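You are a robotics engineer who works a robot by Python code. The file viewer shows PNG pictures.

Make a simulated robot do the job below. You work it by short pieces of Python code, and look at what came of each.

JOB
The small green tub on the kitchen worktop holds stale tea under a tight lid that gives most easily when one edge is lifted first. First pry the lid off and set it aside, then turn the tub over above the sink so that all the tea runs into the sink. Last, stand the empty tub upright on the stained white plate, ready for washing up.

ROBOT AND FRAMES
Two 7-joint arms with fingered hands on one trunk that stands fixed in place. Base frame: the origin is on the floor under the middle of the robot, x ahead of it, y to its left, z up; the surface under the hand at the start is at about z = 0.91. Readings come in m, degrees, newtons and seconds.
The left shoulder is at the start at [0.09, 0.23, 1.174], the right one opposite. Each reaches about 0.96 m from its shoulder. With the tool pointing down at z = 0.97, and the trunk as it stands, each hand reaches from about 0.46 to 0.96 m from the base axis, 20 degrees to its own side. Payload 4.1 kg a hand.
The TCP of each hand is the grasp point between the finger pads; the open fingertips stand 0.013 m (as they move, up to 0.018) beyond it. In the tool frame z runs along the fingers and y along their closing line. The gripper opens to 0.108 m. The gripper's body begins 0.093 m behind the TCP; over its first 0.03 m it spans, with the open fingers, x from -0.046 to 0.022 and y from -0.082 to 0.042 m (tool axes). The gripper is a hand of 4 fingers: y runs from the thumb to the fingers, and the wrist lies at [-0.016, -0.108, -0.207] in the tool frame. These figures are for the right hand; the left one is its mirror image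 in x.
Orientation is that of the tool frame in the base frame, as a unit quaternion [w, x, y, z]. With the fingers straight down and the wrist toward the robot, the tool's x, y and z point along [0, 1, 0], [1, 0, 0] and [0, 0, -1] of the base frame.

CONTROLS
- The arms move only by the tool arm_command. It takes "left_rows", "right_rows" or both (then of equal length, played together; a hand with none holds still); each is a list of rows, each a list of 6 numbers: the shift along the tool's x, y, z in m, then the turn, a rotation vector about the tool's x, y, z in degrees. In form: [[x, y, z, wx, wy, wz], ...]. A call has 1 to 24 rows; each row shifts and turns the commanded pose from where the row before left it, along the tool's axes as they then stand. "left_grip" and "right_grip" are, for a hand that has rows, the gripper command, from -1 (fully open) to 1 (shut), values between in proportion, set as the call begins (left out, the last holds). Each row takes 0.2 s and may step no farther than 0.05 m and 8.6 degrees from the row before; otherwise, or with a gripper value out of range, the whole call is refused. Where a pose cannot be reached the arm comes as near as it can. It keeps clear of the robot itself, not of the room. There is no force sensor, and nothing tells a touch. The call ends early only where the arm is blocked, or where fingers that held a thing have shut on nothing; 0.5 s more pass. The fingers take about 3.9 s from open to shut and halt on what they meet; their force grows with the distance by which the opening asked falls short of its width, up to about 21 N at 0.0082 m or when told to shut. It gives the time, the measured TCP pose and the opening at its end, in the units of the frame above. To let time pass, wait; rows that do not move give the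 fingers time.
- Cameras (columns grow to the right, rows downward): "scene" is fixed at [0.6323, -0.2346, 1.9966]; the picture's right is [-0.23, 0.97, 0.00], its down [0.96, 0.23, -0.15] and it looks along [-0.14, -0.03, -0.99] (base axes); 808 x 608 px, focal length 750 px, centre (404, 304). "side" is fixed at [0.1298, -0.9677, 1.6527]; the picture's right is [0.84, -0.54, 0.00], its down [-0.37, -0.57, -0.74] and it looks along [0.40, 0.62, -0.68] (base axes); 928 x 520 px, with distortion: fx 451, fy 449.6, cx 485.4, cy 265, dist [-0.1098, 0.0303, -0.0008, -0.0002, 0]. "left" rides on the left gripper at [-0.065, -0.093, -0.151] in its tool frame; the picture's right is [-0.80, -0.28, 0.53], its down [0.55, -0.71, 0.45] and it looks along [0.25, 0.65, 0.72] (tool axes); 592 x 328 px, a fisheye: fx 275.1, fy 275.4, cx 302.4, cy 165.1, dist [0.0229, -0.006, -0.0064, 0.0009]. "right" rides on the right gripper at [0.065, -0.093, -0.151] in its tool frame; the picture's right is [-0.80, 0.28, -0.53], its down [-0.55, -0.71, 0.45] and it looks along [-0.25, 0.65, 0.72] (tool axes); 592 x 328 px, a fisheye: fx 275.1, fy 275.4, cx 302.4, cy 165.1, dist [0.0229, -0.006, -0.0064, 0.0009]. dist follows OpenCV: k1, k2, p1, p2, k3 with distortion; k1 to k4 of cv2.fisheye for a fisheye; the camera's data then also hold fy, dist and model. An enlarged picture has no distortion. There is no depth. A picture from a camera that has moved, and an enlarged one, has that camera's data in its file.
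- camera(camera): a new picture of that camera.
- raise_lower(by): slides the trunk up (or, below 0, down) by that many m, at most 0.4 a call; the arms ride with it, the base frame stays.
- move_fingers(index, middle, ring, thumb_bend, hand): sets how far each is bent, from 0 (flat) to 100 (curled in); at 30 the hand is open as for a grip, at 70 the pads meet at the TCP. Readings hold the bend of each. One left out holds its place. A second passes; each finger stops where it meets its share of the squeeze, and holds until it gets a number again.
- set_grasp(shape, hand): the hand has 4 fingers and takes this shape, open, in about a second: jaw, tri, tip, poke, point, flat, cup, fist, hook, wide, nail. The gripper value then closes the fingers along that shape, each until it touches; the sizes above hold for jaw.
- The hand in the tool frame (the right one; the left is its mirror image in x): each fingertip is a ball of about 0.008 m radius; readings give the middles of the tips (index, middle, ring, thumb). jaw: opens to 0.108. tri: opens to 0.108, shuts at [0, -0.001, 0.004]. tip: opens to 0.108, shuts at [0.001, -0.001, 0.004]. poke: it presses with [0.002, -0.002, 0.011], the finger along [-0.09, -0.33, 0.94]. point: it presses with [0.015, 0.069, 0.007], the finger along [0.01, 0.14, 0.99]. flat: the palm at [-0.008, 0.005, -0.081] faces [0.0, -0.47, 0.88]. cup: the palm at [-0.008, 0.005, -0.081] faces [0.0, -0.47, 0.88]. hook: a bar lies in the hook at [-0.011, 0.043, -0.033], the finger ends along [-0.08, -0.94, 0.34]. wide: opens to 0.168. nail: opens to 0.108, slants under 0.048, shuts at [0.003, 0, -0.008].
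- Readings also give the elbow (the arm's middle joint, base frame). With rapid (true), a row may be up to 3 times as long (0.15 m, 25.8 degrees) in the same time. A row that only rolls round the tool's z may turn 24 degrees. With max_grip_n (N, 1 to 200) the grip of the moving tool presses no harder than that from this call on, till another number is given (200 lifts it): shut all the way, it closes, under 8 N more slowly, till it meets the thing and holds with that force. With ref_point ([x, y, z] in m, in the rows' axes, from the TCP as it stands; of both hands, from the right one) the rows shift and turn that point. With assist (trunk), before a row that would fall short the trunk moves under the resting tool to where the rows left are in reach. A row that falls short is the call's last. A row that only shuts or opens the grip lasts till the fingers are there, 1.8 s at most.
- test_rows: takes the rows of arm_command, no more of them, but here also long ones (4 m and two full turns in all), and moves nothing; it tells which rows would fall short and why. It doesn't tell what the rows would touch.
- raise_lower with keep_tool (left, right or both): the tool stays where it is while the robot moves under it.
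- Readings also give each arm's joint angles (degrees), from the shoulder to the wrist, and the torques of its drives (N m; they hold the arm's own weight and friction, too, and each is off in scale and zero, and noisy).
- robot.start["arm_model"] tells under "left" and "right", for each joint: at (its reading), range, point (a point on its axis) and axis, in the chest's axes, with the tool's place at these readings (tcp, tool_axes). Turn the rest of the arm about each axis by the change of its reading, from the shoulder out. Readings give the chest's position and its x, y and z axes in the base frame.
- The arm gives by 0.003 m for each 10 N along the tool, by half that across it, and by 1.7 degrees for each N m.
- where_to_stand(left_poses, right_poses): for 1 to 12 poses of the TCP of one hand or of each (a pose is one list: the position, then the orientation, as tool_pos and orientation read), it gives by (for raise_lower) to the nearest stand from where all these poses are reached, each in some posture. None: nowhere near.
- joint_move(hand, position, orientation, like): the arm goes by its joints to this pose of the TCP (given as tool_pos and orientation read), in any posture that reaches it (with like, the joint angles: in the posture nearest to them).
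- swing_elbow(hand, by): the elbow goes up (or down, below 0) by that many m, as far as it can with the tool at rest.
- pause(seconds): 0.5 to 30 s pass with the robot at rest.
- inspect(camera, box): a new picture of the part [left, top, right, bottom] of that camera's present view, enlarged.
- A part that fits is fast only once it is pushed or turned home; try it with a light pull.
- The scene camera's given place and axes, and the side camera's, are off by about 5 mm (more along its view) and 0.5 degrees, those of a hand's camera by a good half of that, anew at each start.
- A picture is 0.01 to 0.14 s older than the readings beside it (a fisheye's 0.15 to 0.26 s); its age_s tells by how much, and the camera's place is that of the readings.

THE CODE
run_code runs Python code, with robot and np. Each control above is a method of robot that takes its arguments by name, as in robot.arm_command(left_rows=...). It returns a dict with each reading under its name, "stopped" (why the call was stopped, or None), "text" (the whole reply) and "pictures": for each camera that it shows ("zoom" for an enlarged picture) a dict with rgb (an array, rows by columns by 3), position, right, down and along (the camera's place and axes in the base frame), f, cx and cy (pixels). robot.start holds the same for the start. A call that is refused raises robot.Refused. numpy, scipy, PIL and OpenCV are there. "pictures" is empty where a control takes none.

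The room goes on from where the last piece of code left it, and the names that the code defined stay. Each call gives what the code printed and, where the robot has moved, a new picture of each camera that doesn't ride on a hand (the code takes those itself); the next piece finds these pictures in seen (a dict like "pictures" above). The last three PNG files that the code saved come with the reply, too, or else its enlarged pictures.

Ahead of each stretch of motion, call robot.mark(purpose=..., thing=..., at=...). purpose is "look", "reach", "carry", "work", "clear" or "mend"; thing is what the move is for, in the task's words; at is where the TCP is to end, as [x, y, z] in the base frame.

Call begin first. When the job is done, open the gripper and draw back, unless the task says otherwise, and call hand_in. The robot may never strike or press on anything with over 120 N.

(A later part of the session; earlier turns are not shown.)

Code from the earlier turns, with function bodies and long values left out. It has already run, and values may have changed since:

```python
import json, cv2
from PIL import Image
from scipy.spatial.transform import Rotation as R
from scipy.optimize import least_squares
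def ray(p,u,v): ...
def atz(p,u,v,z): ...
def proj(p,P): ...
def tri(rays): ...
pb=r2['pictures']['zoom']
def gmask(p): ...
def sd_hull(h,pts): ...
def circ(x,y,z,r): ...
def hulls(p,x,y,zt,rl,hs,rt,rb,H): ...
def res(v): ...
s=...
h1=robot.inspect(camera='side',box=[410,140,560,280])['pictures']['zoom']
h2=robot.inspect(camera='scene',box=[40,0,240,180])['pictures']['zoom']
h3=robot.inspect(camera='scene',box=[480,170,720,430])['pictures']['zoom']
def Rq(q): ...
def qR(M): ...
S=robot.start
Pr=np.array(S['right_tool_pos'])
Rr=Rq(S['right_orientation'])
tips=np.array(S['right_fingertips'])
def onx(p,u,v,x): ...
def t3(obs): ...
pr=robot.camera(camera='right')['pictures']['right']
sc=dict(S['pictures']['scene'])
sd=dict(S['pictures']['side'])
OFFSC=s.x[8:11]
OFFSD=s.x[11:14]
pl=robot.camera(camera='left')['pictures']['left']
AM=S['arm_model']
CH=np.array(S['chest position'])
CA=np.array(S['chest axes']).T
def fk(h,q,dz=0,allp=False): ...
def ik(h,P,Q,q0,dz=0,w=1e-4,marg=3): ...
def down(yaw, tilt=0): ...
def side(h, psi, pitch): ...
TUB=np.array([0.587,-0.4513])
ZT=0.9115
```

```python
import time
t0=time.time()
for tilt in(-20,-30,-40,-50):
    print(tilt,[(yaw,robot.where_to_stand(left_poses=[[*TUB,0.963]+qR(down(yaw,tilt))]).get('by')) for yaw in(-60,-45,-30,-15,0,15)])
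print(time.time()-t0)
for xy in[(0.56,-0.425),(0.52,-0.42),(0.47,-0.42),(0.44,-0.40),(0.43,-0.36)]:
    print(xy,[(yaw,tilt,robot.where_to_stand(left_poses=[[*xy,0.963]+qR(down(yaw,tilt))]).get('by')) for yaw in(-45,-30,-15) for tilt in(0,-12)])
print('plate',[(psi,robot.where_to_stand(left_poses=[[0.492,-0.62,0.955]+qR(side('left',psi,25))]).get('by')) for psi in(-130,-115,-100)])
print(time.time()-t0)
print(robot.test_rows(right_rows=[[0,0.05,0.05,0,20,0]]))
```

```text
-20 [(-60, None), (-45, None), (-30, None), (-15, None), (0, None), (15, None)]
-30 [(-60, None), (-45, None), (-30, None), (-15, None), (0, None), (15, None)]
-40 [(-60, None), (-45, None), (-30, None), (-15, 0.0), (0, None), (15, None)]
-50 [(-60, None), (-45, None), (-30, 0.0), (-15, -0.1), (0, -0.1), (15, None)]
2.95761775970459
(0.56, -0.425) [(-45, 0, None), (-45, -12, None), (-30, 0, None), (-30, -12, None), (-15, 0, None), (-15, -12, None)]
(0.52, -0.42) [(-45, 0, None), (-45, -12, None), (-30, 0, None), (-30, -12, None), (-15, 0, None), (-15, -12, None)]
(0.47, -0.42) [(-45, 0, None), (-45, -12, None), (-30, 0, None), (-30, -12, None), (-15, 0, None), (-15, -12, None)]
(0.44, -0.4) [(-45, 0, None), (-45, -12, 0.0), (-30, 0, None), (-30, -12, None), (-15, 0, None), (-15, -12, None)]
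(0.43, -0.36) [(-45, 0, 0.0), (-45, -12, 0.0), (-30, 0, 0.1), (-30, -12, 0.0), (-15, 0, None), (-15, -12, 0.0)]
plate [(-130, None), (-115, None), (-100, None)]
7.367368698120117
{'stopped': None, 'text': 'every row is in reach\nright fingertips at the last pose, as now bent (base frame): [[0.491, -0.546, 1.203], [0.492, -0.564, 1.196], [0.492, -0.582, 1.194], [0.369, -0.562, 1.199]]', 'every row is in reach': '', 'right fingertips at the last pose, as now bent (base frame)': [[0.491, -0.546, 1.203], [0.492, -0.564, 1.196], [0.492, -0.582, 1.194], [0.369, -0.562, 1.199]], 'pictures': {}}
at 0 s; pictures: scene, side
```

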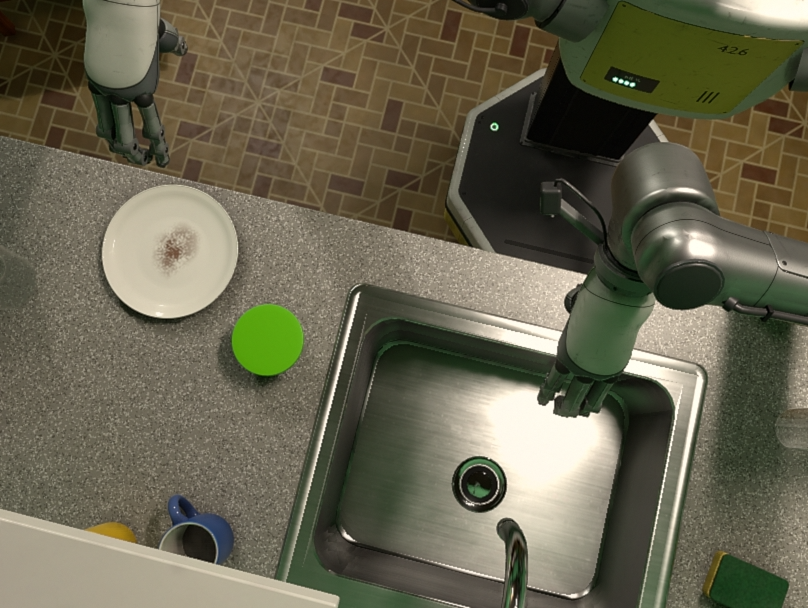

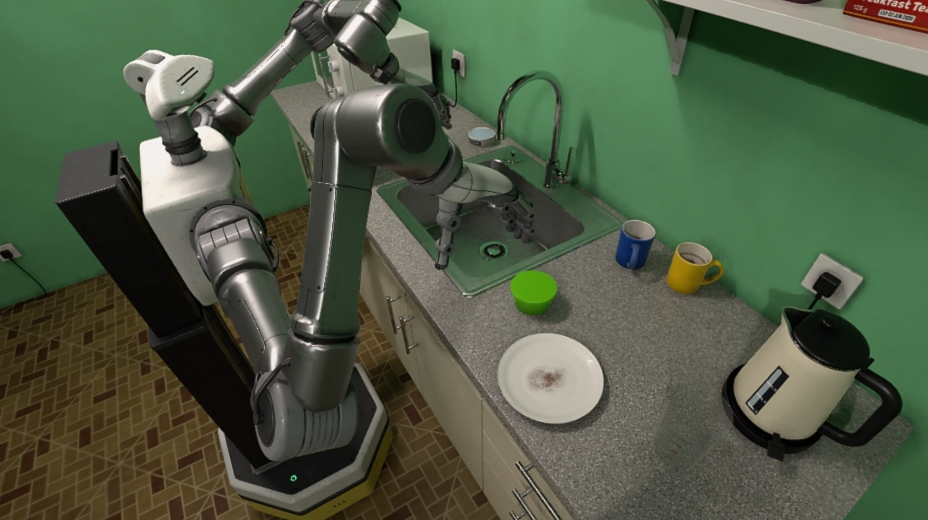

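```python
def rot(ax,deg): 
    ax=np.array(ax,float);return R.from_rotvec(ax/np.linalg.norm(ax)*np.radians(deg)).as_matrix()
def sideR(psi,pitch,roll): return side('right',psi,pitch)@rot([0,0,1],-roll)
print(sideR(0,17,8).round(3))
def armclear(h,q,dz=0):
    P,Q,pts=fk(h,q,dz,True)
    # joint axes
    m=AM[h];M=np.eye(3);ax=[]
    for i in range(7):
        a=np.array(m['axis'][i]);ax.append(CA@M@a);M=M@rot(a,q[i]-m['at'][i])
    j56=pts[5]+ax[5]*np.dot(pts[4]-pts[5],ax[5])
    return dict(elbow=pts[3].round(3),j56=j56.round(3),wrist=pts[5].round(3))
def interp(P0,Q0,P1,Q1,n):
    rv=R.from_matrix(Q0.T@Q1).as_rotvec()
    return [(P0+(P1-P0)*t,Q0@R.from_rotvec(rv*t).as_matrix()) for t in np.arange(1,n+1)/n]
def torows(P0,Q0,poses):
    rows=[]
    for P,Q in poses:
        rows.append([float(v) for v in np.r_[Q0.T@(P-P0),np.degrees(R.from_matrix(Q0.T@Q).as_rotvec())]]);P0,Q0=P,Q
    return rows
def follow(h,q,poses,dz=0):
    out=[]
    for P,Q in poses:
        q,e,a=ik(h,P,Q,q,dz);out.append((q,e,a))
    return out
for psi in(15,25,35,45):
    Qg=sideR(psi,17,8);Pg=np.r_[TUB,ZT+0.032]
    Pp=Pg-0.08*Qg[:,2]+[0,0,0.06]
    path=interp(Pr,Rr,Pp,Qg,12)+interp(Pp,Qg,Pg,Qg,4)
    o=follow('right',np.array(AM['right']['at']),path)
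    print(psi,o[-1][0].round(),round(max(x[1] for x in o),4),round(max(x[2] for x in o),1),armclear('right',o[-1][0]))
    print(robot.test_rows(right_rows=torows(Pr,Rr,path))['text'])
```

```text
[[ 0.29   0.041  0.956]
 [ 0.139 -0.99   0.   ]
 [ 0.947  0.133 -0.292]]
15 [ -7.  48. -10. 123. -26. -54. 145.] 0.0 0.0 {'elbow': array([ 0.059, -0.521,  0.883]), 'j56': array([ 0.359, -0.381,  0.913]), 'wrist': array([ 0.36 , -0.404,  0.974])}
every row is in reach
right fingertips at the last pose, as now bent (base frame): [[0.611, -0.505, 0.961], [0.607, -0.509, 0.943], [0.599, -0.514, 0.927], [0.569, -0.393, 0.93]]
25 [ -3.  21.  13. 127.   6. -46.  90.] 0.0 0.0 {'elbow': array([ 0.08 , -0.381,  0.787]), 'j56': array([ 0.365, -0.382,  0.956]), 'wrist': array([ 0.355, -0.444,  0.974])}
every row is in reach
right fingertips at the last pose, as now bent (base frame): [[0.621, -0.5, 0.961], [0.618, -0.505, 0.943], [0.61, -0.512, 0.927], [0.561, -0.397, 0.93]]
35 [  5.  10.  30. 127.  33. -59.  57.] 0.0 0.0 {'elbow': array([ 0.135, -0.32 ,  0.773]), 'j56': array([ 0.362, -0.422,  0.993]), 'wrist': array([ 0.357, -0.484,  0.974])}
every row is in reach
right fingertips at the last pose, as now bent (base frame): [[0.629, -0.493, 0.961], [0.626, -0.499, 0.943], [0.621, -0.506, 0.927], [0.551, -0.402, 0.93]]
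45 [  5.  17.  33. 124.  50. -60.  50.] 0.0 0.0 {'elbow': array([ 0.13 , -0.364,  0.785]), 'j56': array([ 0.362, -0.464,  1.   ]), 'wrist': array([ 0.366, -0.523,  0.974])}
every row is in reach
right fingertips at the last pose, as now bent (base frame): [[0.636, -0.485, 0.961], [0.634, -0.492, 0.943], [0.63, -0.5, 0.927], [0.544, -0.409, 0.93]]
at 0 s; pictures: scene, side
```

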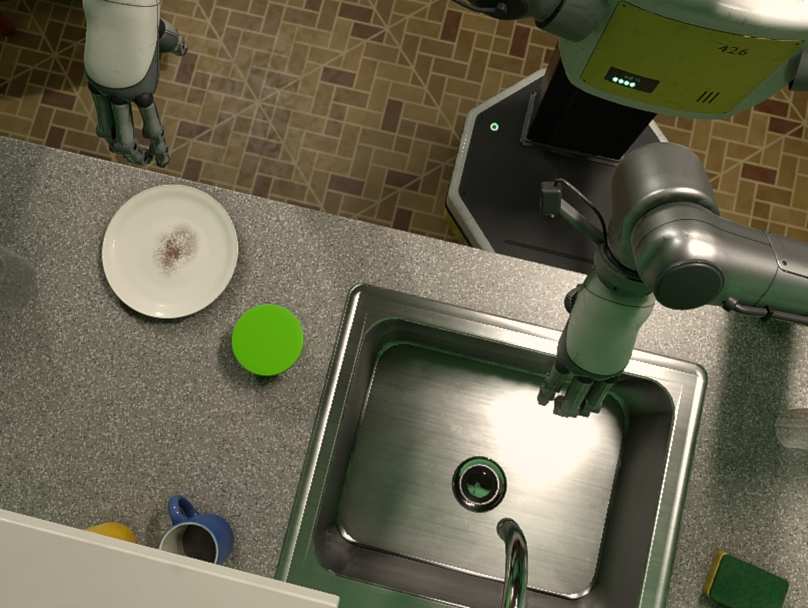

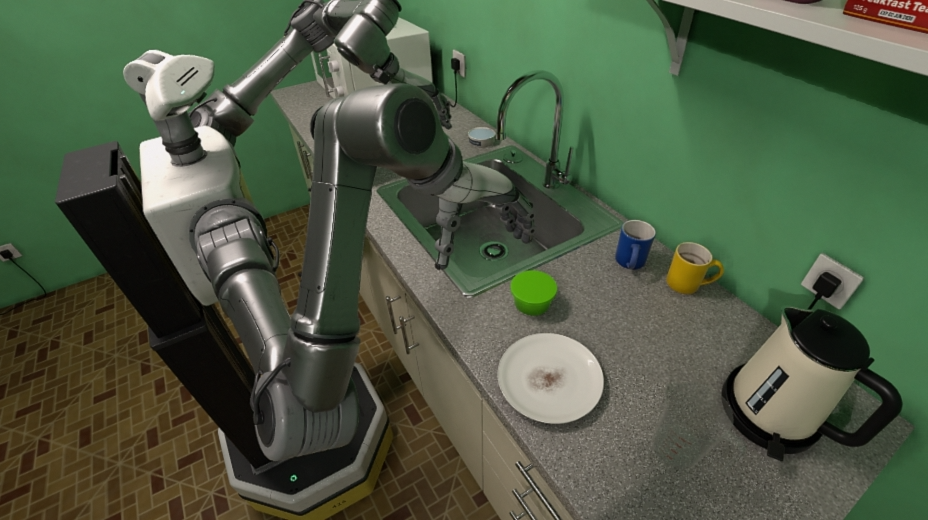

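```python
g1=robot.inspect(camera='side',box=[485,322,617,432])['pictures']['zoom']
g2=robot.inspect(camera='right',box=[200,182,312,298])['pictures']['zoom']
g3=robot.inspect(camera='scene',box=[90,175,250,330])['pictures']['zoom']
g4=robot.inspect(camera='scene',box=[600,280,808,608])['pictures']['zoom']
Image.fromarray(g1['rgb']).save('a.png')
Image.fromarray(np.hstack([g2['rgb'][:592],g3['rgb'][:592]])).save('b.png');print(g2['rgb'].shape,g3['rgb'].shape)
Image.fromarray(g4['rgb']).save('c.png')
```

```text
(592, 592, 3) (608, 808, 3)
at 0 s; pictures: a.png, b.png, c.png
```

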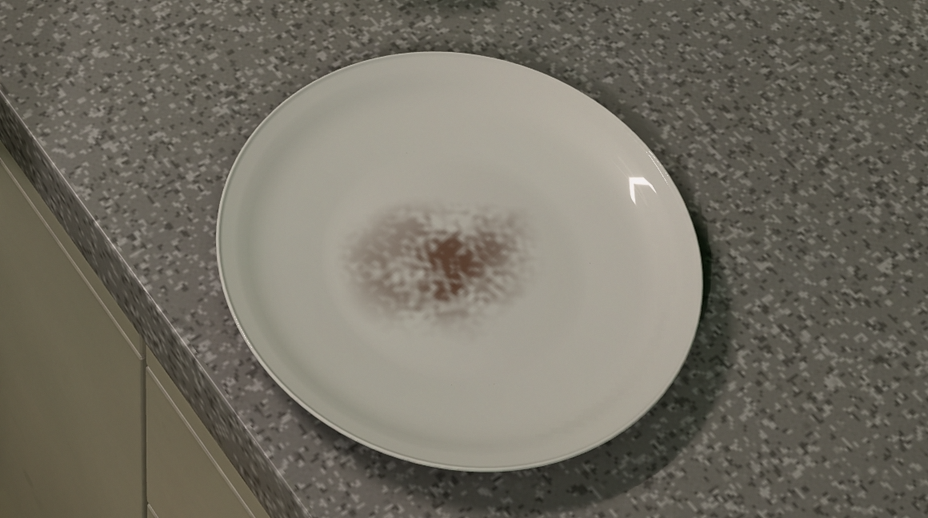

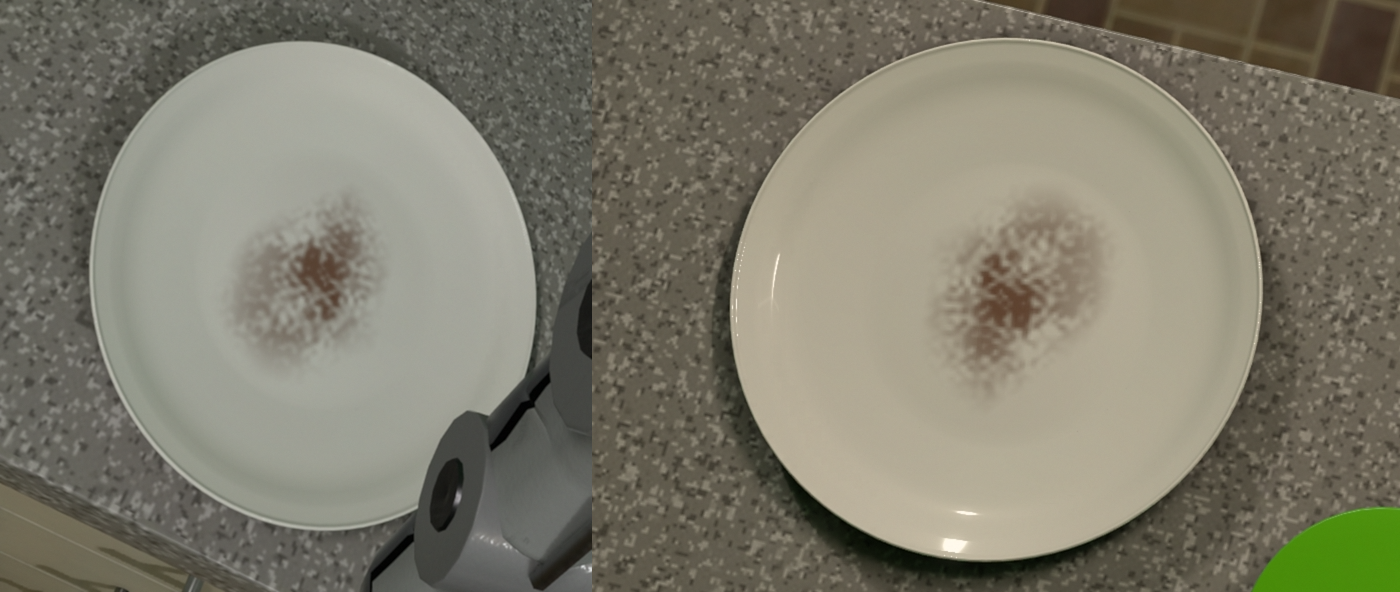

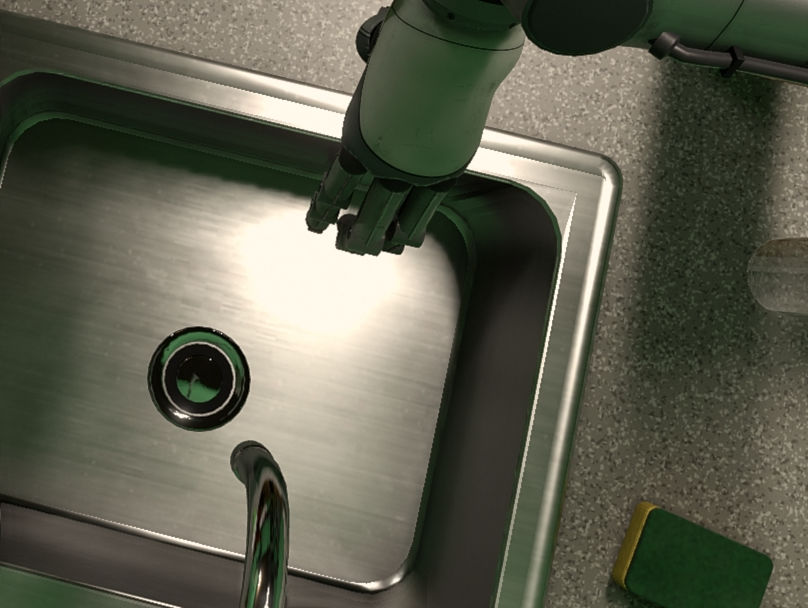

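```python
def sh(p,off):
    q=dict(p);q['position']=p['position']+off;return q
OFFL=s.x[14:17];OFFR=s.x[17:20]
G1=sh(g1,OFFSD);G2=sh(g2,OFFR);G3=sh(g3,OFFSC);G4=sh(g4,OFFSC)
def pm(p,thr):
    a=cv2.GaussianBlur(p['rgb'].mean(2),(0,0),1.2)
    m=(a>thr).astype(np.uint8);m=cv2.morphologyEx(m,cv2.MORPH_OPEN,cv2.getStructuringElement(cv2.MORPH_ELLIPSE,(31,31)))
    cs,_=cv2.findContours(m,cv2.RETR_EXTERNAL,cv2.CHAIN_APPROX_NONE)
    return max(cs,key=cv2.contourArea)[:,0].astype(float)[::5]
c1=pm(g1,112);c2=pm(g2,118);c2=c2[~((c2[:,0]>405)&(c2[:,1]>360))];c3=pm(g3,118)
stain=[(G1,453,262),(G2,322,272),(G3,1008-592,303)]
def res(v):
    out=[]
    for i,(p,c) in enumerate(((G1,c1),(G2,c2),(G3,c3))):
        q=sh(p,v[7+3*i:10+3*i])
        out.append(sd_hull(proj(q,np.vstack([circ(*v[:4]),circ(v[0],v[1],v[2]-0.002,v[3])])),c)/2)
        out.append(v[7+3*i:10+3*i]/0.002)
        out.append((proj(q,v[4:7])[0]-stain[i][1:])/1)
    return np.concatenate(out)
sp=least_squares(res,np.r_[0.492,-0.631,0.925,0.099,0.492,-0.631,0.915,np.zeros(9)],x_scale=0.001,loss='soft_l1')
print(sp.x.round(4),np.std(sp.fun))
print('glass',atz(G4,748,275,0.912),atz(G4,785,275,0.912),'sponge',atz(G4,636,503,0.912),atz(G4,773,560,0.94),'sink edge',atz(G4,620,190,.912),atz(G4,550,600,.912))
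print('edge',atz(G1,0,92,.912),atz(G1,305,518,.912),atz(G2,0,460,.912),atz(G2,205,590,.912))
Image.fromarray(robot.inspect(camera='side',box=[260,20,540,200])['pictures']['zoom']['rgb']).save('a.png')
Image.fromarray(robot.inspect(camera='left',box=[110,200,300,328])['pictures']['zoom']['rgb']).save('b.png')
```

```text
[ 4.927e-01 -6.300e-01  9.311e-01  9.890e-02  4.927e-01 -6.302e-01
  9.165e-01 -2.000e-04 -4.000e-04  7.000e-04 -5.000e-04  1.000e-04
  5.000e-04  8.000e-04  3.000e-04 -1.300e-03] 0.33037512891098403
glass [0.53640928 0.28122869 0.912     ] [0.5296809  0.30909687 0.912     ] sponge [0.72469275 0.22660532 0.912     ] [0.73880575 0.31923    0.94      ] sink edge [0.49502451 0.17325592 0.912     ] [0.80888133 0.17620985 0.912     ]
edge [ 0.37981683 -0.44807734  0.912     ] [ 0.37698527 -0.68502817  0.912     ] [ 0.37894404 -0.55245732  0.912     ] [ 0.37012356 -0.64002929  0.912     ]
at 0 s; pictures: a.png, b.png
```

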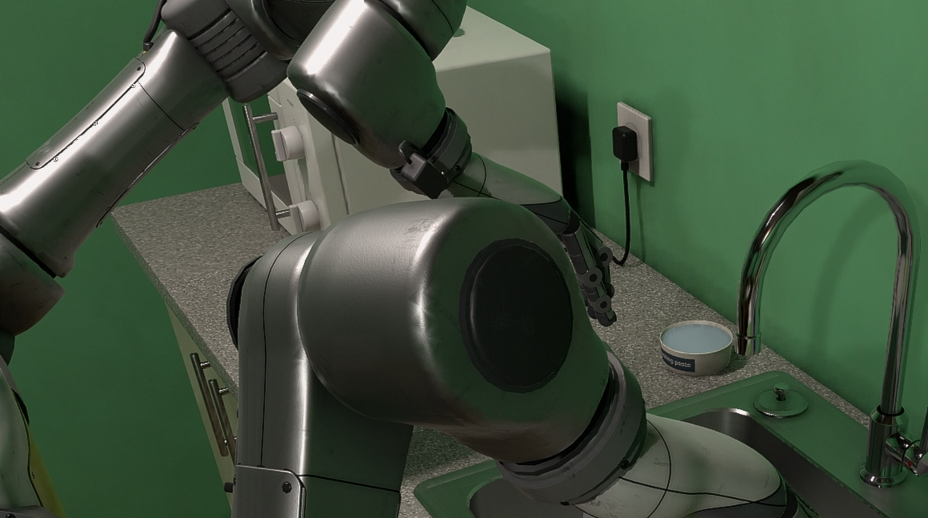

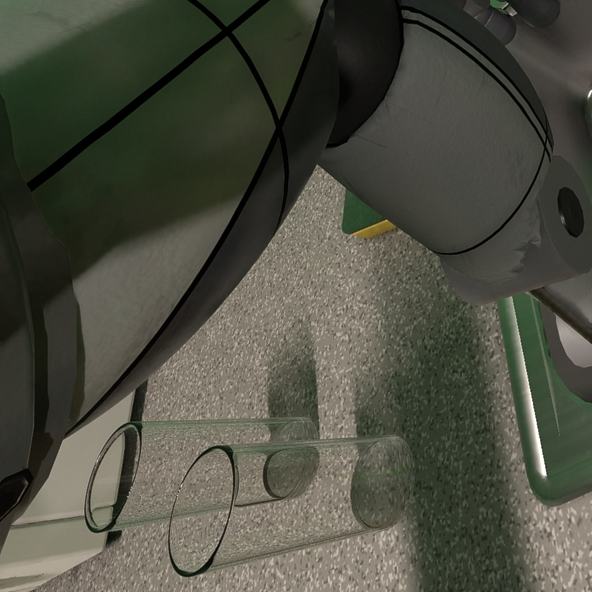

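```python
def t4(a,b): return t3([(h1,a[0]-10,a[1]+2),(h2,b[0]-28,b[1]+7)])
for n,a,b in[('index tip',(553,327),(480,545)),('index PIP',(533,250),(450,446)),('index DIP',(550,297),(468,503)),('ring PIP',(622,277),(288,440)),('ring DIP',(625,332),(325,497)),('ring kn',(566,208),(262,288)),('th IP',(315,398),(520,148)),('th MCP',(328,302),(490,125))]:
    print(n,t4(a,b))
def onx2(u,v,x): return onx(h1,u-10,v+2,x)
print('palm edge',[onx2(u,v,-0.04) for u,v in[(540,240),(480,236),(420,232),(350,236),(560,150),(500,112),(420,88)]])
def onz(u,v,z):
    o,d=ray(h2,u-28,v+7);o=Rr.T@(o-Pr);d=Rr.T@d;return (o+d*(z-o[2])/d[2]).round(4)
print('hand outline',onz(229,290,-0.086),onz(216,220,-0.093),onz(220,150,-0.10),onz(225,70,-0.11),onz(210,0,-0.12),onz(468,280,-0.088),onz(470,10,-0.12),'kn',onz(415,335,-0.083),onz(333,325,-0.085))
k1=robot.inspect(camera='side',box=[560,270,780,500])['pictures']['zoom']
k2=robot.inspect(camera='scene',box=[0,130,380,600])['pictures']['zoom']
Image.fromarray(k1['rgb']).save('a.png');Image.fromarray(k2['rgb']).save('b.png')
```

```text
index tip (array([0.0094, 0.0602, 0.0037]), array([0.0005, 0.0005]))
index PIP (array([ 0.0089,  0.0462, -0.0392]), array([0.0018, 0.0018]))
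index DIP (array([ 0.0083,  0.0547, -0.0141]), array([0.0017, 0.0017]))
ring PIP (array([-0.0328,  0.0572, -0.0477]), array([0.001, 0.001]))
ring DIP (array([-0.031 ,  0.0631, -0.0189]), array([0.0003, 0.0003]))
ring kn (array([-0.033 ,  0.0291, -0.0876]), array([0.0021, 0.0021]))
th IP (array([-0.0043, -0.0554, -0.0222]), array([0.0011, 0.0011]))
th MCP (array([ 0.0009, -0.0451, -0.0571]), array([0.0014, 0.0014]))
palm edge [array([-0.04  ,  0.0163, -0.0834]), array([-0.04  , -0.0076, -0.094 ]), array([-0.04  , -0.0301, -0.104 ]), array([-0.04  , -0.055 , -0.1118]), array([-0.04  ,  0.0231, -0.1159]), array([-0.04  , -0.0004, -0.1373]), array([-0.04  , -0.0288, -0.1544])]
hand outline [-0.0412  0.0296 -0.086 ] [-0.0468  0.0134 -0.093 ] [-0.0478 -0.0036 -0.1   ] [-0.0475 -0.0219 -0.11  ] [-0.0515 -0.0357 -0.12  ] [ 0.0228  0.012  -0.088 ] [ 0.0164 -0.0492 -0.12  ] kn [ 0.0108  0.029  -0.083 ] [-0.0109  0.0322 -0.085 ]
at 0 s; pictures: a.png, b.png
```

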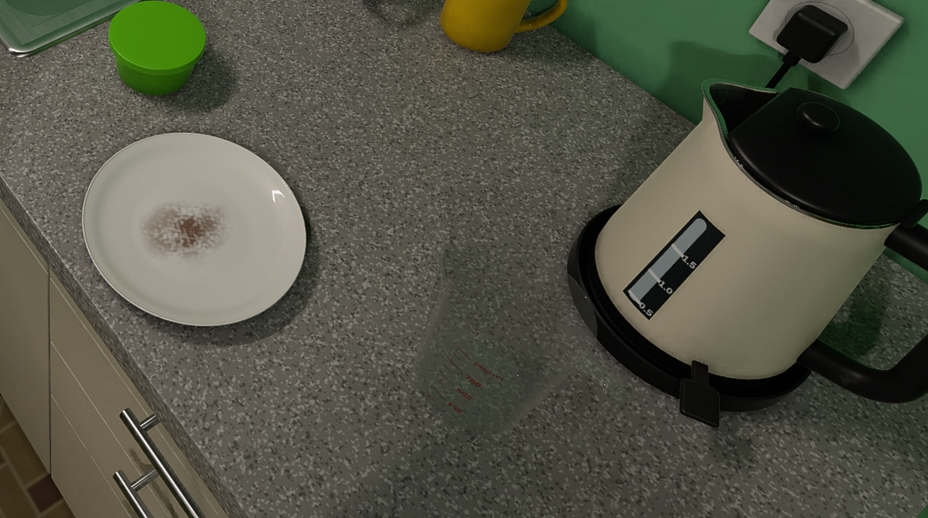

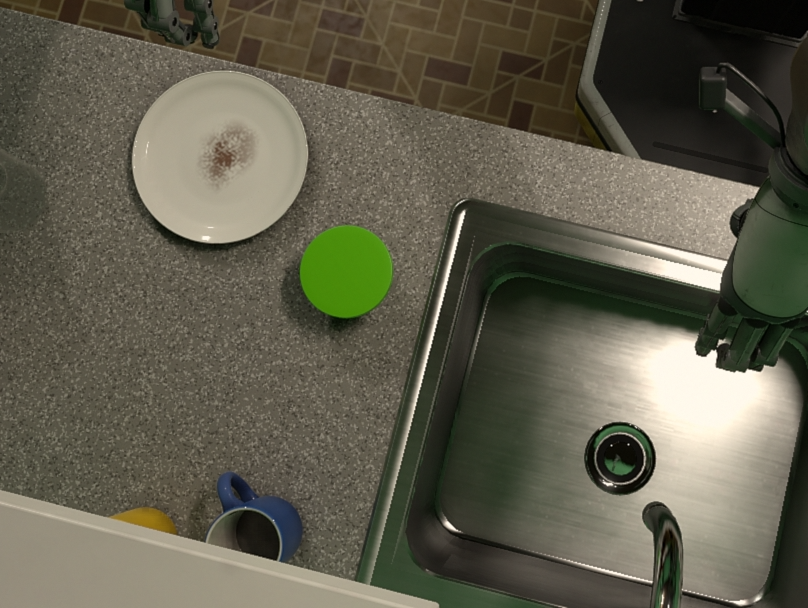

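```python
def sideL(psi,pitch,roll): return side('left',psi,pitch)@rot([0,0,1],roll)
print(sideL(0,17,8).round(3))
Pl=np.array(S['left_tool_pos']);Rl=Rq(S['left_orientation'])
for psi in(-125,-115,-105,-95,-85,-75,-65):
    Qg=sideL(psi,20,8);Pg=np.r_[TUB,ZT+0.032]
    Pp=Pg-0.07*Qg[:,2]+[0,0,0.05]
    path=interp(Pl,Rl,Pp,Qg,12)+interp(Pp,Qg,Pg,Qg,4)
    o=follow('left',np.array(AM['left']['at']),path)
    print(psi,o[-1][0].round(),round(max(x[1] for x in o),4),round(max(x[2] for x in o),1),armclear('left',o[-1][0]))
    print('   ',robot.test_rows(left_rows=torows(Pl,Rl,path))['text'].split('left fingertips')[0],robot.where_to_stand(left_poses=[list(Pg)+qR(Qg)]).get('by'))
```

```text
[[-0.29   0.041  0.956]
 [ 0.139  0.99  -0.   ]
 [-0.947  0.133 -0.292]]
-125 [  67.  -17.  -37.   33.  -90.   32. -169.] 0.0064 12.1 {'elbow': array([0.38 , 0.043, 0.995]), 'j56': array([ 0.603, -0.2  ,  0.96 ]), 'wrist': array([ 0.576, -0.224,  1.014])}
    left hand would fall short: row 12, 13, 14, 15, 16 (row 12: joint 7 at its end (1 is at the shoulder); short by 0.026 m and 6.0 degrees; another posture of the arm reaches the last pose; with assist the robot looks for a place from which the rows are in reach)
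 None
-115 [  64.  -17.  -39.   36.  -90.   25. -169.] 0.0024 4.9 {'elbow': array([0.374, 0.048, 0.978]), 'j56': array([ 0.59 , -0.201,  0.943]), 'wrist': array([ 0.563, -0.223,  0.998])}
    left hand would fall short: row 14, 15, 16 (row 14: joint 7 at its end (1 is at the shoulder); short by 0.006 m and 0.0 degrees; another posture of the arm reaches the last pose; with assist the robot looks for a place from which the rows are in reach)
 -0.1
-105 [  66.  -12.  -56.   42.  -84.   11. -157.] 0.0 0.0 {'elbow': array([0.39 , 0.07 , 0.982]), 'j56': array([ 0.575, -0.201,  0.938]), 'wrist': array([ 0.539, -0.226,  0.985])}
    every row is in reach
 -0.2
-95 [  70.   -8.  -57.   57. -161.   21.  -71.] 0.0 0.0 {'elbow': array([0.412, 0.085, 1.01 ]), 'j56': array([ 0.548, -0.217,  1.024]), 'wrist': array([ 0.5  , -0.238,  0.985])}
    every row is in reach
 -0.2
-85 [ 121.  -20. -121.   60. -161.   38.   32.] 0.001 4.5 {'elbow': array([ 0.344, -0.052,  1.23 ]), 'j56': array([ 0.428, -0.306,  1.035]), 'wrist': array([ 0.458, -0.263,  0.995])}
    left hand would fall short: row 12, 13, 14, 15, 16 (row 12: joint 5 at its end (1 is at the shoulder); short by 0.018 m and 4.0 degrees; another posture of the arm reaches the last pose; with assist the robot looks for a place from which the rows are in reach)
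 -0.2
-75 [ 112.  -17. -107.   59. -161.   49.   14.] 0.0 0.0 {'elbow': array([ 0.373, -0.027,  1.198]), 'j56': array([ 0.42 , -0.315,  1.039]), 'wrist': array([ 0.433, -0.28 ,  0.985])}
    left hand would fall short: row 13, 14, 15, 16 (row 13: the arm would meet the robot's body; short by 0.005 m and 0.0 degrees; the last pose is in reach with the trunk moved by -0.05 m; with assist the robot looks for a place from which the rows are in reach)
 -0.2
-65 [ 105.  -19.  -97.   56. -161.   60.    2.] 0.0 0.0 {'elbow': array([ 0.374, -0.027,  1.165]), 'j56': array([ 0.405, -0.335,  1.045]), 'wrist': array([ 0.405, -0.31 ,  0.985])}
    left hand would fall short: row 13, 14, 15, 16 (row 13: the arm would meet the robot's body; short by 0.008 m and 0.0 degrees; no clear posture reaches the last pose from here; it does with the tool turned by [0.0, 5.0, -14.0] degrees about the base axes; with assist the robot looks for a place from which the rows are in reach)
 None
at 0 s; pictures: scene, side
```

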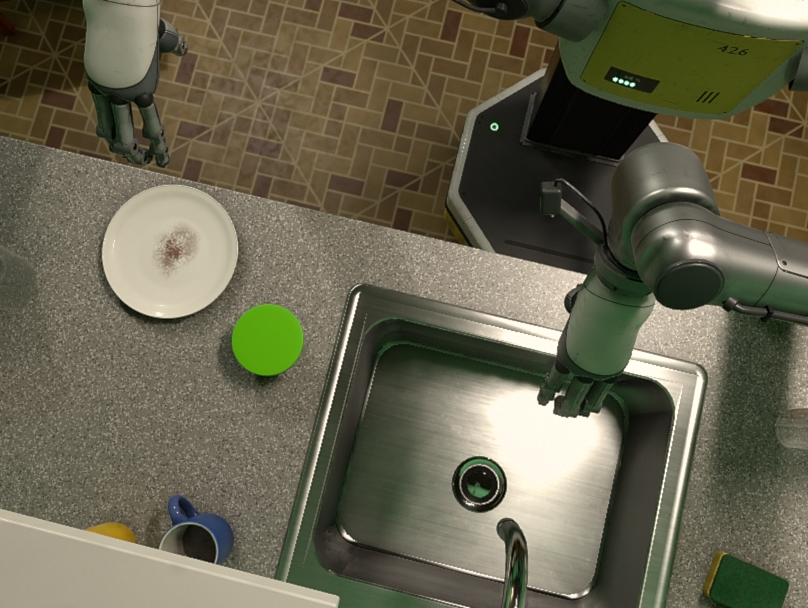

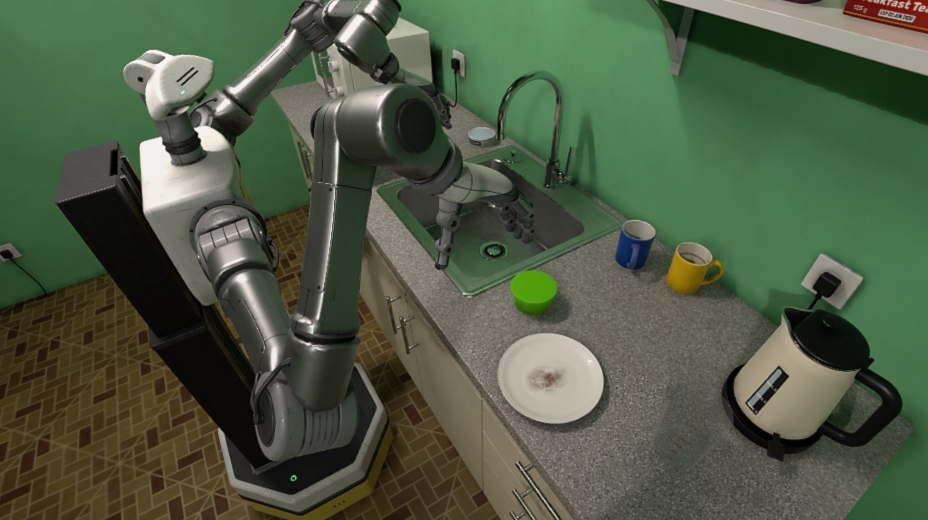

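```python
def ikfix(h,P,Q,q0,j,val,dz=0):
    rg=np.array(AM[h]['range'])+[1,-1];q0=np.clip(q0,rg[:,0]+.01,rg[:,1]-.01)
    def f(q):
        p,M=fk(h,q,dz);return np.r_[(p-P)*10,R.from_matrix(M@Q.T).as_rotvec(),0.01*(q[j]-val)]
    r=least_squares(f,q0,bounds=(rg[:,0],rg[:,1]),max_nfev=80)
    return r.x,np.linalg.norm(r.fun)
for psi in(-110,-102,-95):
    Qg=sideL(psi,20,8);Pg=np.r_[TUB,ZT+0.032]-[0.004,-0.003,0]
    print('psi',psi)
    for j3 in(-145,-130,-115,-100,-85,-70):
        found=[]
        for w in([-90,25,-100],[90,-25,80],[0,25,-150],[0,-25,-150],[150,25,0],[-150,25,0],[60,-25,150],[-40,-25,-90]):
            q,e=ikfix('left',Pg,Qg,np.array([100,-12,j3,45]+w,float),2,j3)
            if e<2e-3 and not any(np.abs(q-f).max()<3 for f in found):
                found.append(q);print('  ',q.round(),armclear('left',q))
```

```text
psi -110
   [ 110.  -16. -145.   40.  -67.  -33.  -63.] {'elbow': array([ 0.389, -0.01 ,  1.183]), 'j56': array([ 0.601, -0.214,  1.03 ]), 'wrist': array([ 0.555, -0.22 ,  0.985])}
   [ 105.  -12. -130.   39.  -82.  -27.  -66.] {'elbow': array([0.407, 0.013, 1.17 ]), 'j56': array([ 0.603, -0.213,  1.028]), 'wrist': array([ 0.555, -0.22 ,  0.985])}
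   [ 112.  -16. -130.   61.  138.   35.   77.] {'elbow': array([ 0.383, -0.015,  1.2  ]), 'j56': array([ 0.492, -0.238,  0.979]), 'wrist': array([ 0.555, -0.22 ,  0.985])}
   [ 100.   -9. -115.   39.  -99.  -20.  -66.] {'elbow': array([0.419, 0.033, 1.153]), 'j56': array([ 0.603, -0.213,  1.028]), 'wrist': array([ 0.555, -0.22 ,  0.985])}
   [ 105.   -9. -115.   62.  135.   26.   61.] {'elbow': array([0.413, 0.022, 1.181]), 'j56': array([ 0.494, -0.241,  0.997]), 'wrist': array([ 0.555, -0.22 ,  0.985])}
   [  95.   -7. -100.   41. -120.  -13.  -61.] {'elbow': array([0.428, 0.05 , 1.134]), 'j56': array([ 0.599, -0.215,  1.032]), 'wrist': array([ 0.555, -0.22 ,  0.985])}
   [  97.   -6. -100.   61.  139.   16.   40.] {'elbow': array([0.431, 0.053, 1.15 ]), 'j56': array([ 0.504, -0.243,  1.019]), 'wrist': array([ 0.555, -0.22 ,  0.985])}
   [  90.   -5.  -85.   47. -159.   -4.  -38.] {'elbow': array([0.434, 0.065, 1.115]), 'j56': array([ 0.579, -0.225,  1.045]), 'wrist': array([ 0.555, -0.22 ,  0.985])}
   [ 90.  -4. -85.  56. 163.   5.   1.] {'elbow': array([0.436, 0.07 , 1.117]), 'j56': array([ 0.538, -0.237,  1.045]), 'wrist': array([ 0.555, -0.22 ,  0.985])}
   [ 68.  -9. -70.  59.  29.  -9. 104.] {'elbow': array([0.401, 0.085, 0.988]), 'j56': array([ 0.5  , -0.23 ,  0.951]), 'wrist': array([ 0.555, -0.22 ,  0.985])}
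psi -102
   [ 113.  -16. -145.   50.  -44.  -33.  -82.] {'elbow': array([ 0.386, -0.012,  1.202]), 'j56': array([ 0.578, -0.206,  1.013]), 'wrist': array([ 0.523, -0.226,  0.985])}
   [ 106.  -10. -130.   49.  -53.  -27.  -94.] {'elbow': array([0.412, 0.022, 1.178]), 'j56': array([ 0.581, -0.202,  1.001]), 'wrist': array([ 0.523, -0.226,  0.985])}
   [ 117.  -18. -130.   63.  158.   37.   67.] {'elbow': array([ 0.364, -0.034,  1.217]), 'j56': array([ 0.465, -0.255,  0.991]), 'wrist': array([ 0.523, -0.226,  0.985])}
   [  98.   -7. -115.   48.  -60.  -20. -106.] {'elbow': array([0.429, 0.051, 1.144]), 'j56': array([ 0.582, -0.198,  0.987]), 'wrist': array([ 0.523, -0.226,  0.985])}
   [ 109.  -11. -115.   64.  157.   30.   46.] {'elbow': array([0.401, 0.008, 1.201]), 'j56': array([ 0.472, -0.256,  1.013]), 'wrist': array([ 0.523, -0.226,  0.985])}
   [  89.   -5. -100.   48.  -65.  -13. -121.] {'elbow': array([0.435, 0.074, 1.099]), 'j56': array([ 0.579, -0.196,  0.971]), 'wrist': array([ 0.523, -0.226,  0.985])}
   [ 100.   -6. -100.   63.  163.   23.   22.] {'elbow': array([0.427, 0.045, 1.166]), 'j56': array([ 0.489, -0.253,  1.034]), 'wrist': array([ 0.523, -0.226,  0.985])}
   [  77.   -5.  -85.   49.  -53.   -8. -154.] {'elbow': array([0.425, 0.088, 1.039]), 'j56': array([ 0.56 , -0.198,  0.94 ]), 'wrist': array([ 0.523, -0.226,  0.985])}
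   [  79.   -5.  -70.   51. -142.    8.  -73.] {'elbow': array([0.431, 0.087, 1.057]), 'j56': array([ 0.574, -0.21 ,  1.022]), 'wrist': array([ 0.523, -0.226,  0.985])}
   [ 65. -10. -70.  58.  -3. -14. 133.] {'elbow': array([0.391, 0.084, 0.971]), 'j56': array([ 0.49 , -0.229,  0.929]), 'wrist': array([ 0.523, -0.226,  0.985])}
psi -95
   [ 116.  -17. -145.   57.  -25.  -36.  -96.] {'elbow': array([ 0.378, -0.02 ,  1.214]), 'j56': array([ 0.552, -0.203,  0.998]), 'wrist': array([ 0.496, -0.235,  0.985])}
   [ 107.  -10. -130.   57.  -29.  -32. -115.] {'elbow': array([0.412, 0.021, 1.184]), 'j56': array([ 0.55 , -0.199,  0.978]), 'wrist': array([ 0.496, -0.235,  0.985])}
   [  96.   -6. -115.   56.  -31.  -28. -135.] {'elbow': array([0.431, 0.056, 1.137]), 'j56': array([ 0.543, -0.199,  0.957]), 'wrist': array([ 0.496, -0.235,  0.985])}
   [  85.   -5. -100.   57.  -30.  -24. -158.] {'elbow': array([0.434, 0.08 , 1.08 ]), 'j56': array([ 0.527, -0.204,  0.937]), 'wrist': array([ 0.496, -0.235,  0.985])}
   [ 63. -11. -70.  60. -13. -22. 143.] {'elbow': array([0.383, 0.081, 0.962]), 'j56': array([ 0.472, -0.236,  0.925]), 'wrist': array([ 0.496, -0.235,  0.985])}
at 0 s; pictures: none, as the robot has not moved
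```

```python
FM={'index':[((0.011,0.028,-0.083),.0105),((0.009,0.047,-0.040),.009),((0.009,0.055,-0.014),.0085),((0.009,0.061,0.004),.008)],
'middle':[((-0.011,0.032,-0.085),.0105),((-0.0105,0.064,-0.044),.0095),((-0.010,0.068,-0.015),.009),((-0.01,0.062,0.004),.008)],
'ring':[((-0.033,0.029,-0.087),.0105),((-0.032,0.057,-0.048),.0095),((-0.030,0.063,-0.019),.0085),((-0.028,0.062,0),.008)],
'thumb':[((0.008,-0.033,-0.095),.014),((0.002,-0.044,-0.056),.0115),((-0.003,-0.054,-0.021),.0095),((-0.007,-0.061,0.002),.008)]}
BODY={'palmlo':[((-0.033,0.02,-0.095),.014),((-0.031,-0.04,-0.13),.02)],'palmmid':[((-0.012,0.022,-0.095),.016),((-0.016,-0.04,-0.13),.026)],'palmhi':[((0.009,0.02,-0.093),.014),((0,-0.04,-0.13),.02)],
'flange':[((-0.016,-0.066,-0.152),.034),((-0.016,-0.108,-0.207),.044)],'cam':[((0.065,-0.093,-0.151),.015),((0.07,-0.105,-0.165),.02)]}
def spheres(ch):
    o=[]
    for (a,ra),(b,rb) in zip(ch[:-1],ch[1:]):
        for t in np.linspace(0,1,9): o.append(np.r_[np.array(a)*(1-t)+np.array(b)*t,ra*(1-t)+rb*t])
    return np.array(o)
def part(h,name,P,Q,d=0):
    if name in FM:
        sp_=spheres(FM[name]);z0=sp_[0,2];f=(sp_[:,2]-z0)/(sp_[-1,2]-z0)
        sp_[:,1]+=(d if name=='thumb' else -d)*f**1.3
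    else: sp_=spheres(BODY[name])
    if h=='left':sp_[:,0]*=-1
    sp_[:,:3]=P+sp_[:,:3]@Q.T;return sp_
def sd_poly(sp_,poly,c=None):
    c=TUB if c is None else c
    pts=np.stack([np.linalg.norm(sp_[:,:2]-c,axis=1),sp_[:,2]-ZT],1)
    cnt=(np.array(poly)*1000).astype(np.float32)
    return np.array([-cv2.pointPolygonTest(cnt,(float(a*1000),float(b*1000)),True)/1000 for a,b in pts])-sp_[:,3]
BODYP=[(-.01,0),(0.0387,0),(0.047,0.051),(-.01,0.051)];LIDP=[(-.01,0.0435),(0.0498,0.0435),(0.0498,0.0522),(-.01,0.0522)]
def close(h,name,P,Q,poly):
    lo,hi=-0.03,0.04
    for _ in range(14):
        d=(lo+hi)/2
        if sd_poly(part(h,name,P,Q,d),poly).min()<0:hi=d
        else:lo=d
    sp_=part(h,name,P,Q,d);i=sd_poly(sp_,poly).argmin();v=sp_[i,:2]-TUB
    return sp_,d,i,np.degrees(np.arctan2(v[1],v[0])),sp_[i,2]-ZT
def dist(A,B): return (np.linalg.norm(A[:,None,:3]-B[None,:,:3],axis=2)-A[:,None,3]-B[None,:,3]).min()
def holdL(psi,pitch,roll,hh,dep,lat,verbose=True):
    Q=sideL(psi,pitch,roll);f=np.array([np.cos(np.radians(psi)),np.sin(np.radians(psi))]);l=np.array([-f[1],f[0]])
    P=np.r_[TUB+dep*f+lat*l,ZT+hh];parts={}
    for n in('middle','ring','thumb'):
        parts[n],d,i,a,z=close('left',n,P,Q,BODYP)
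        if verbose:print('  ',n,'d',round(d*1e3),'seg',i,'ang',round((a-psi+180)%360-180),'h',round(z*1e3),end=';')
    parts['index']=part('left','index',P,Q,-0.025)
    for n in BODY:parts[n]=part('left',n,P,Q)
    if verbose:
        print('\n   lid',{n:round(sd_poly(p,LIDP).min()*1e3) for n,p in parts.items()})
        print('   tab',{n:round(((p[:,2]-p[:,3]).min()-ZT)*1e3) for n,p in parts.items()})
    return P,Q,parts
def scanR(parts):
    A=np.vstack(list(parts.values()));o={}
    for yaw in range(-180,180,10):
        Q=down(yaw);P=np.r_[TUB,ZT+0.0505]+Q[:,0]*0.008
        B=np.vstack([close('right',n,P,Q,LIDP)[0] for n in FM]+[part('right',n,P,Q,-0.005) for n in FM]+[part('right',n,P,Q) for n in BODY])
        o[yaw]=round(dist(A,B)*1e3)
    return {k:v for k,v in o.items() if v>-2}
for cfg in[(-105,20,8,0.031,0.002,0),(-105,17,8,0.032,-0.004,0),(-105,20,6,0.033,-0.004,0)]:
    print(cfg);P,Q,parts=holdL(*cfg);print(scanR(parts))
```

```text
(-105, 20, 8, 0.031, 0.002, 0)
   middle d 12 seg 26 ang 85 h 27;   ring d 17 seg 26 ang 96 h 11;   thumb d 6 seg 17 ang -113 h 29;
   lid {'middle': 5, 'ring': 19, 'thumb': 0, 'index': 6, 'palmlo': 37, 'palmmid': 28, 'palmhi': 26, 'flange': 79, 'cam': 119}
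   tab {'middle': 19, 'ring': 3, 'thumb': 9, 'index': 41, 'palmlo': 21, 'palmmid': 29, 'palmhi': 50, 'flange': 25, 'cam': 116}
{-110: 1, -100: 6, -90: 3}
(-105, 17, 8, 0.032, -0.004, 0)
   middle d 12 seg 26 ang 91 h 28;   ring d 18 seg 26 ang 102 h 11;   thumb d 9 seg 22 ang -109 h 23;
   lid {'middle': 5, 'ring': 21, 'thumb': 3, 'index': 9, 'palmlo': 44, 'palmmid': 34, 'palmhi': 31, 'flange': 85, 'cam': 123}
   tab {'middle': 20, 'ring': 3, 'thumb': 10, 'index': 43, 'palmlo': 15, 'palmmid': 24, 'palmhi': 45, 'flange': 19, 'cam': 110}
{-120: -1, -110: 6, -100: 13, -90: 3, -40: 2, 160: 0}
(-105, 20, 6, 0.033, -0.004, 0)
   middle d 12 seg 26 ang 92 h 27;   ring d 18 seg 26 ang 104 h 11;   thumb d 9 seg 21 ang -111 h 28;
   lid {'middle': 6, 'ring': 21, 'thumb': 0, 'index': 10, 'palmlo': 43, 'palmmid': 34, 'palmhi': 32, 'flange': 84, 'cam': 125}
   tab {'middle': 19, 'ring': 3, 'thumb': 13, 'index': 40, 'palmlo': 23, 'palmmid': 33, 'palmhi': 54, 'flange': 30, 'cam': 121}
{-120: -1, -110: 5, -100: 12, -90: 4, 160: 0}
at 0 s; pictures: none, as the robot has not moved
```

```python
def scanR2(parts,yaws,hh=0.049):
    o={}
    for yaw in yaws:
        Q=down(yaw);P=np.r_[TUB,ZT+hh]+Q[:,0]*0.008
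        B={n:np.vstack([close('right',n,P,Q,LIDP)[0],part('right',n,P,Q,-0.005)]) for n in FM}
        d,a,b=min((dist(parts[a],B[b]),a,b) for a in parts for b in B)
        o[yaw]=(round(d*1e3),a[:3],b[:3])
    return o
for cfg in[(-105,16,11,0.031,-0.004,0),(-105,15,12,0.031,-0.002,0),(-105,15,12,0.031,0.003,0)]:
    print(cfg);P,Q,parts=holdL(*cfg);print(scanR2(parts,range(-120,-10,8)))
# sink rim height
print(tri([ray(sh(pb,OFFSD),20,249),ray(sc,362,296)]))
Pg,Qg,parts=holdL(-105,16,11,0.031,-0.002,0,False)
Pp=Pg-0.075*Qg[:,2]+[0,0,0.03]
qg,e=ikfix('left',Pg,Qg,np.array([106,-11,-132,45,-66,-28,-80.]),2,-132);print(qg.round(),e,armclear('left',qg))
qp,e=ikfix('left',Pp,Qg,qg,2,-128);print(qp.round(),e,armclear('left',qp))
q0=np.array(AM['left']['at'])
for t in np.linspace(0,1,7):
    q=q0+(qp-q0)*t;P,Q=fk('left',q);print(P.round(3),(P+Q@[0,0.1,-0.02]).round(3),armclear('left',q))
for yaw in(-40,-100):
    path=interp(Pr,Rr,np.r_[TUB,1.04],down(yaw),13)+interp(np.r_[TUB,1.04],down(yaw),np.r_[TUB,0.96],down(yaw),3)
    o=follow('right',np.array(AM['right']['at']),path);print(yaw,o[-1],armclear('right',o[-1][0]))
    print(robot.test_rows(right_rows=torows(Pr,Rr,path))['text'])
```

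```text
(-105, 16, 11, 0.031, -0.004, 0)
   middle d 11 seg 26 ang 90 h 30;   ring d 19 seg 26 ang 101 h 13;   thumb d 9 seg 22 ang -110 h 20;
   lid {'middle': 4, 'ring': 20, 'thumb': 5, 'index': 9, 'palmlo': 44, 'palmmid': 34, 'palmhi': 31, 'flange': 86, 'cam': 123}
   tab {'middle': 22, 'ring': 5, 'thumb': 6, 'index': 46, 'palmlo': 10, 'palmmid': 18, 'palmhi': 39, 'flange': 9, 'cam': 102}
{-120: (-2, 'ind', 'thu'), -112: (4, 'ind', 'thu'), -104: (10, 'ind', 'thu'), -96: (10, 'thu', 'thu'), -88: (1, 'thu', 'thu'), -80: (-6, 'thu', 'thu'), -72: (-10, 'thu', 'thu'), -64: (-10, 'thu', 'thu'), -56: (-5, 'thu', 'thu'), -48: (0, 'thu', 'thu'), -40: (2, 'ind', 'ind'), -32: (-4, 'ind', 'ind'), -24: (-9, 'ind', 'ind'), -16: (-12, 'ind', 'ind')}
(-105, 15, 12, 0.031, -0.002, 0)
   middle d 11 seg 26 ang 88 h 31;   ring d 18 seg 26 ang 98 h 13;   thumb d 8 seg 22 ang -107 h 19;
   lid {'middle': 3, 'ring': 19, 'thumb': 6, 'index': 8, 'palmlo': 43, 'palmmid': 33, 'palmhi': 29, 'flange': 84, 'cam': 121}
   tab {'middle': 23, 'ring': 5, 'thumb': 5, 'index': 48, 'palmlo': 7, 'palmmid': 15, 'palmhi': 37, 'flange': 4, 'cam': 98}
{-120: (-3, 'ind', 'thu'), -112: (3, 'ind', 'thu'), -104: (9, 'ind', 'thu'), -96: (9, 'thu', 'thu'), -88: (1, 'thu', 'thu'), -80: (-6, 'thu', 'thu'), -72: (-10, 'thu', 'thu'), -64: (-9, 'thu', 'thu'), -56: (-4, 'thu', 'thu'), -48: (0, 'thu', 'thu'), -40: (0, 'ind', 'ind'), -32: (-5, 'ind', 'ind'), -24: (-10, 'ind', 'ind'), -16: (-13, 'ind', 'ind')}
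(-105, 15, 12, 0.031, 0.003, 0)
   middle d 12 seg 26 ang 82 h 31;   ring d 18 seg 26 ang 92 h 13;   thumb d 6 seg 19 ang -110 h 22;
   lid {'middle': 3, 'ring': 19, 'thumb': 4, 'index': 6, 'palmlo': 38, 'palmmid': 28, 'palmhi': 25, 'flange': 80, 'cam': 118}
   tab {'middle': 23, 'ring': 5, 'thumb': 5, 'index': 48, 'palmlo': 7, 'palmmid': 15, 'palmhi': 37, 'flange': 4, 'cam': 98}
{-120: (-6, 'ind', 'thu'), -112: (0, 'ind', 'thu'), -104: (5, 'pal', 'thu'), -96: (8, 'thu', 'thu'), -88: (0, 'thu', 'thu'), -80: (-7, 'thu', 'thu'), -72: (-12, 'thu', 'thu'), -64: (-11, 'thu', 'thu'), -56: (-6, 'thu', 'thu'), -48: (-2, 'thu', 'thu'), -40: (-2, 'ind', 'ind'), -32: (-8, 'ind', 'ind'), -24: (-12, 'ind', 'ind'), -16: (-15, 'ind', 'ind')}
(array([ 0.48921709, -0.34350816,  0.91002385]), [np.float64(0.0005261778415620224), np.float64(0.000526177841561837)])
[ 103.  -12. -132.   41.  -64.  -31.  -83.] 1.2889913233173518e-12 {'elbow': array([0.409, 0.018, 1.155]), 'j56': array([ 0.598, -0.202,  0.993]), 'wrist': array([ 0.542, -0.221,  0.964])}
[ 108.    1. -128.   58.  -65.  -34.  -88.] 3.2397696171328553e-09 {'elbow': array([0.44 , 0.08 , 1.222]), 'j56': array([ 0.618, -0.131,  1.038]), 'wrist': array([ 0.561, -0.151,  1.015])}
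[ 0.522 -0.085  1.193] [ 0.622 -0.085  1.213] {'elbow': array([0.421, 0.261, 1.366]), 'j56': array([ 0.465, -0.059,  1.439]), 'wrist': array([ 0.413, -0.069,  1.4  ])}
[ 0.534 -0.169  1.124] [ 0.636 -0.176  1.134] {'elbow': array([0.433, 0.228, 1.345]), 'j56': array([ 0.51 , -0.094,  1.365]), 'wrist': array([ 0.454, -0.103,  1.334])}
[ 0.546 -0.241  1.067] [ 0.647 -0.251  1.069] {'elbow': array([0.442, 0.195, 1.322]), 'j56': array([ 0.546, -0.118,  1.288]), 'wrist': array([ 0.487, -0.128,  1.263])}
[ 0.562 -0.298  1.023] [ 0.663 -0.31   1.024] {'elbow': array([0.447, 0.164, 1.298]), 'j56': array([ 0.573, -0.131,  1.213]), 'wrist': array([ 0.512, -0.144,  1.193])}
[ 0.582 -0.34   0.996] [ 0.683 -0.352  1.   ] {'elbow': array([0.448, 0.134, 1.272]), 'j56': array([ 0.593, -0.136,  1.145]), 'wrist': array([ 0.533, -0.151,  1.125])}
[ 0.6   -0.367  0.986] [ 0.7   -0.378  0.998] {'elbow': array([0.446, 0.106, 1.247]), 'j56': array([ 0.607, -0.134,  1.086]), 'wrist': array([ 0.548, -0.153,  1.066])}
[ 0.606 -0.38   0.993] [ 0.705 -0.392  1.017] {'elbow': array([0.44 , 0.08 , 1.222]), 'j56': array([ 0.618, -0.131,  1.038]), 'wrist': array([ 0.561, -0.151,  1.015])}
-40 (array([-48.57116385, 138.8509716 ,  24.95703168, 119.85242591,
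        60.40688474, -48.45593895, 114.09057841]), np.float64(2.501117100411389e-07), np.float64(0.0005317134542322078)) {'elbow': array([ 0.232, -0.506,  1.358]), 'j56': array([ 0.44 , -0.384,  1.131]), 'wrist': array([ 0.494, -0.394,  1.167])}
every row is in reach
right fingertips at the last pose, as now bent (base frame): [[0.64, -0.482, 0.957], [0.629, -0.497, 0.957], [0.617, -0.511, 0.961], [0.536, -0.416, 0.959]]
-100 (array([-63.        , 144.        ,  48.84835568, 108.84986647,
        89.33284704, -79.11821792, 149.71815807]), np.float64(0.005746357112396385), np.float64(7.253074121006043)) {'elbow': array([ 0.281, -0.486,  1.331]), 'j56': array([ 0.51 , -0.325,  1.154]), 'wrist': array([ 0.56 , -0.359,  1.176])}
right hand would fall short: row 16 (row 16: joint 1, 2 at its end (1 is at the shoulder); short by 0.025 m and 0.0 degrees; another posture of the arm reaches the last pose; with assist the robot looks for a place from which the rows are in reach)
right fingertips at the last pose, as now bent (base frame): [[0.586, -0.511, 0.957], [0.567, -0.509, 0.957], [0.549, -0.506, 0.961], [0.591, -0.388, 0.96]]
at 0 s; pictures: scene, side
```

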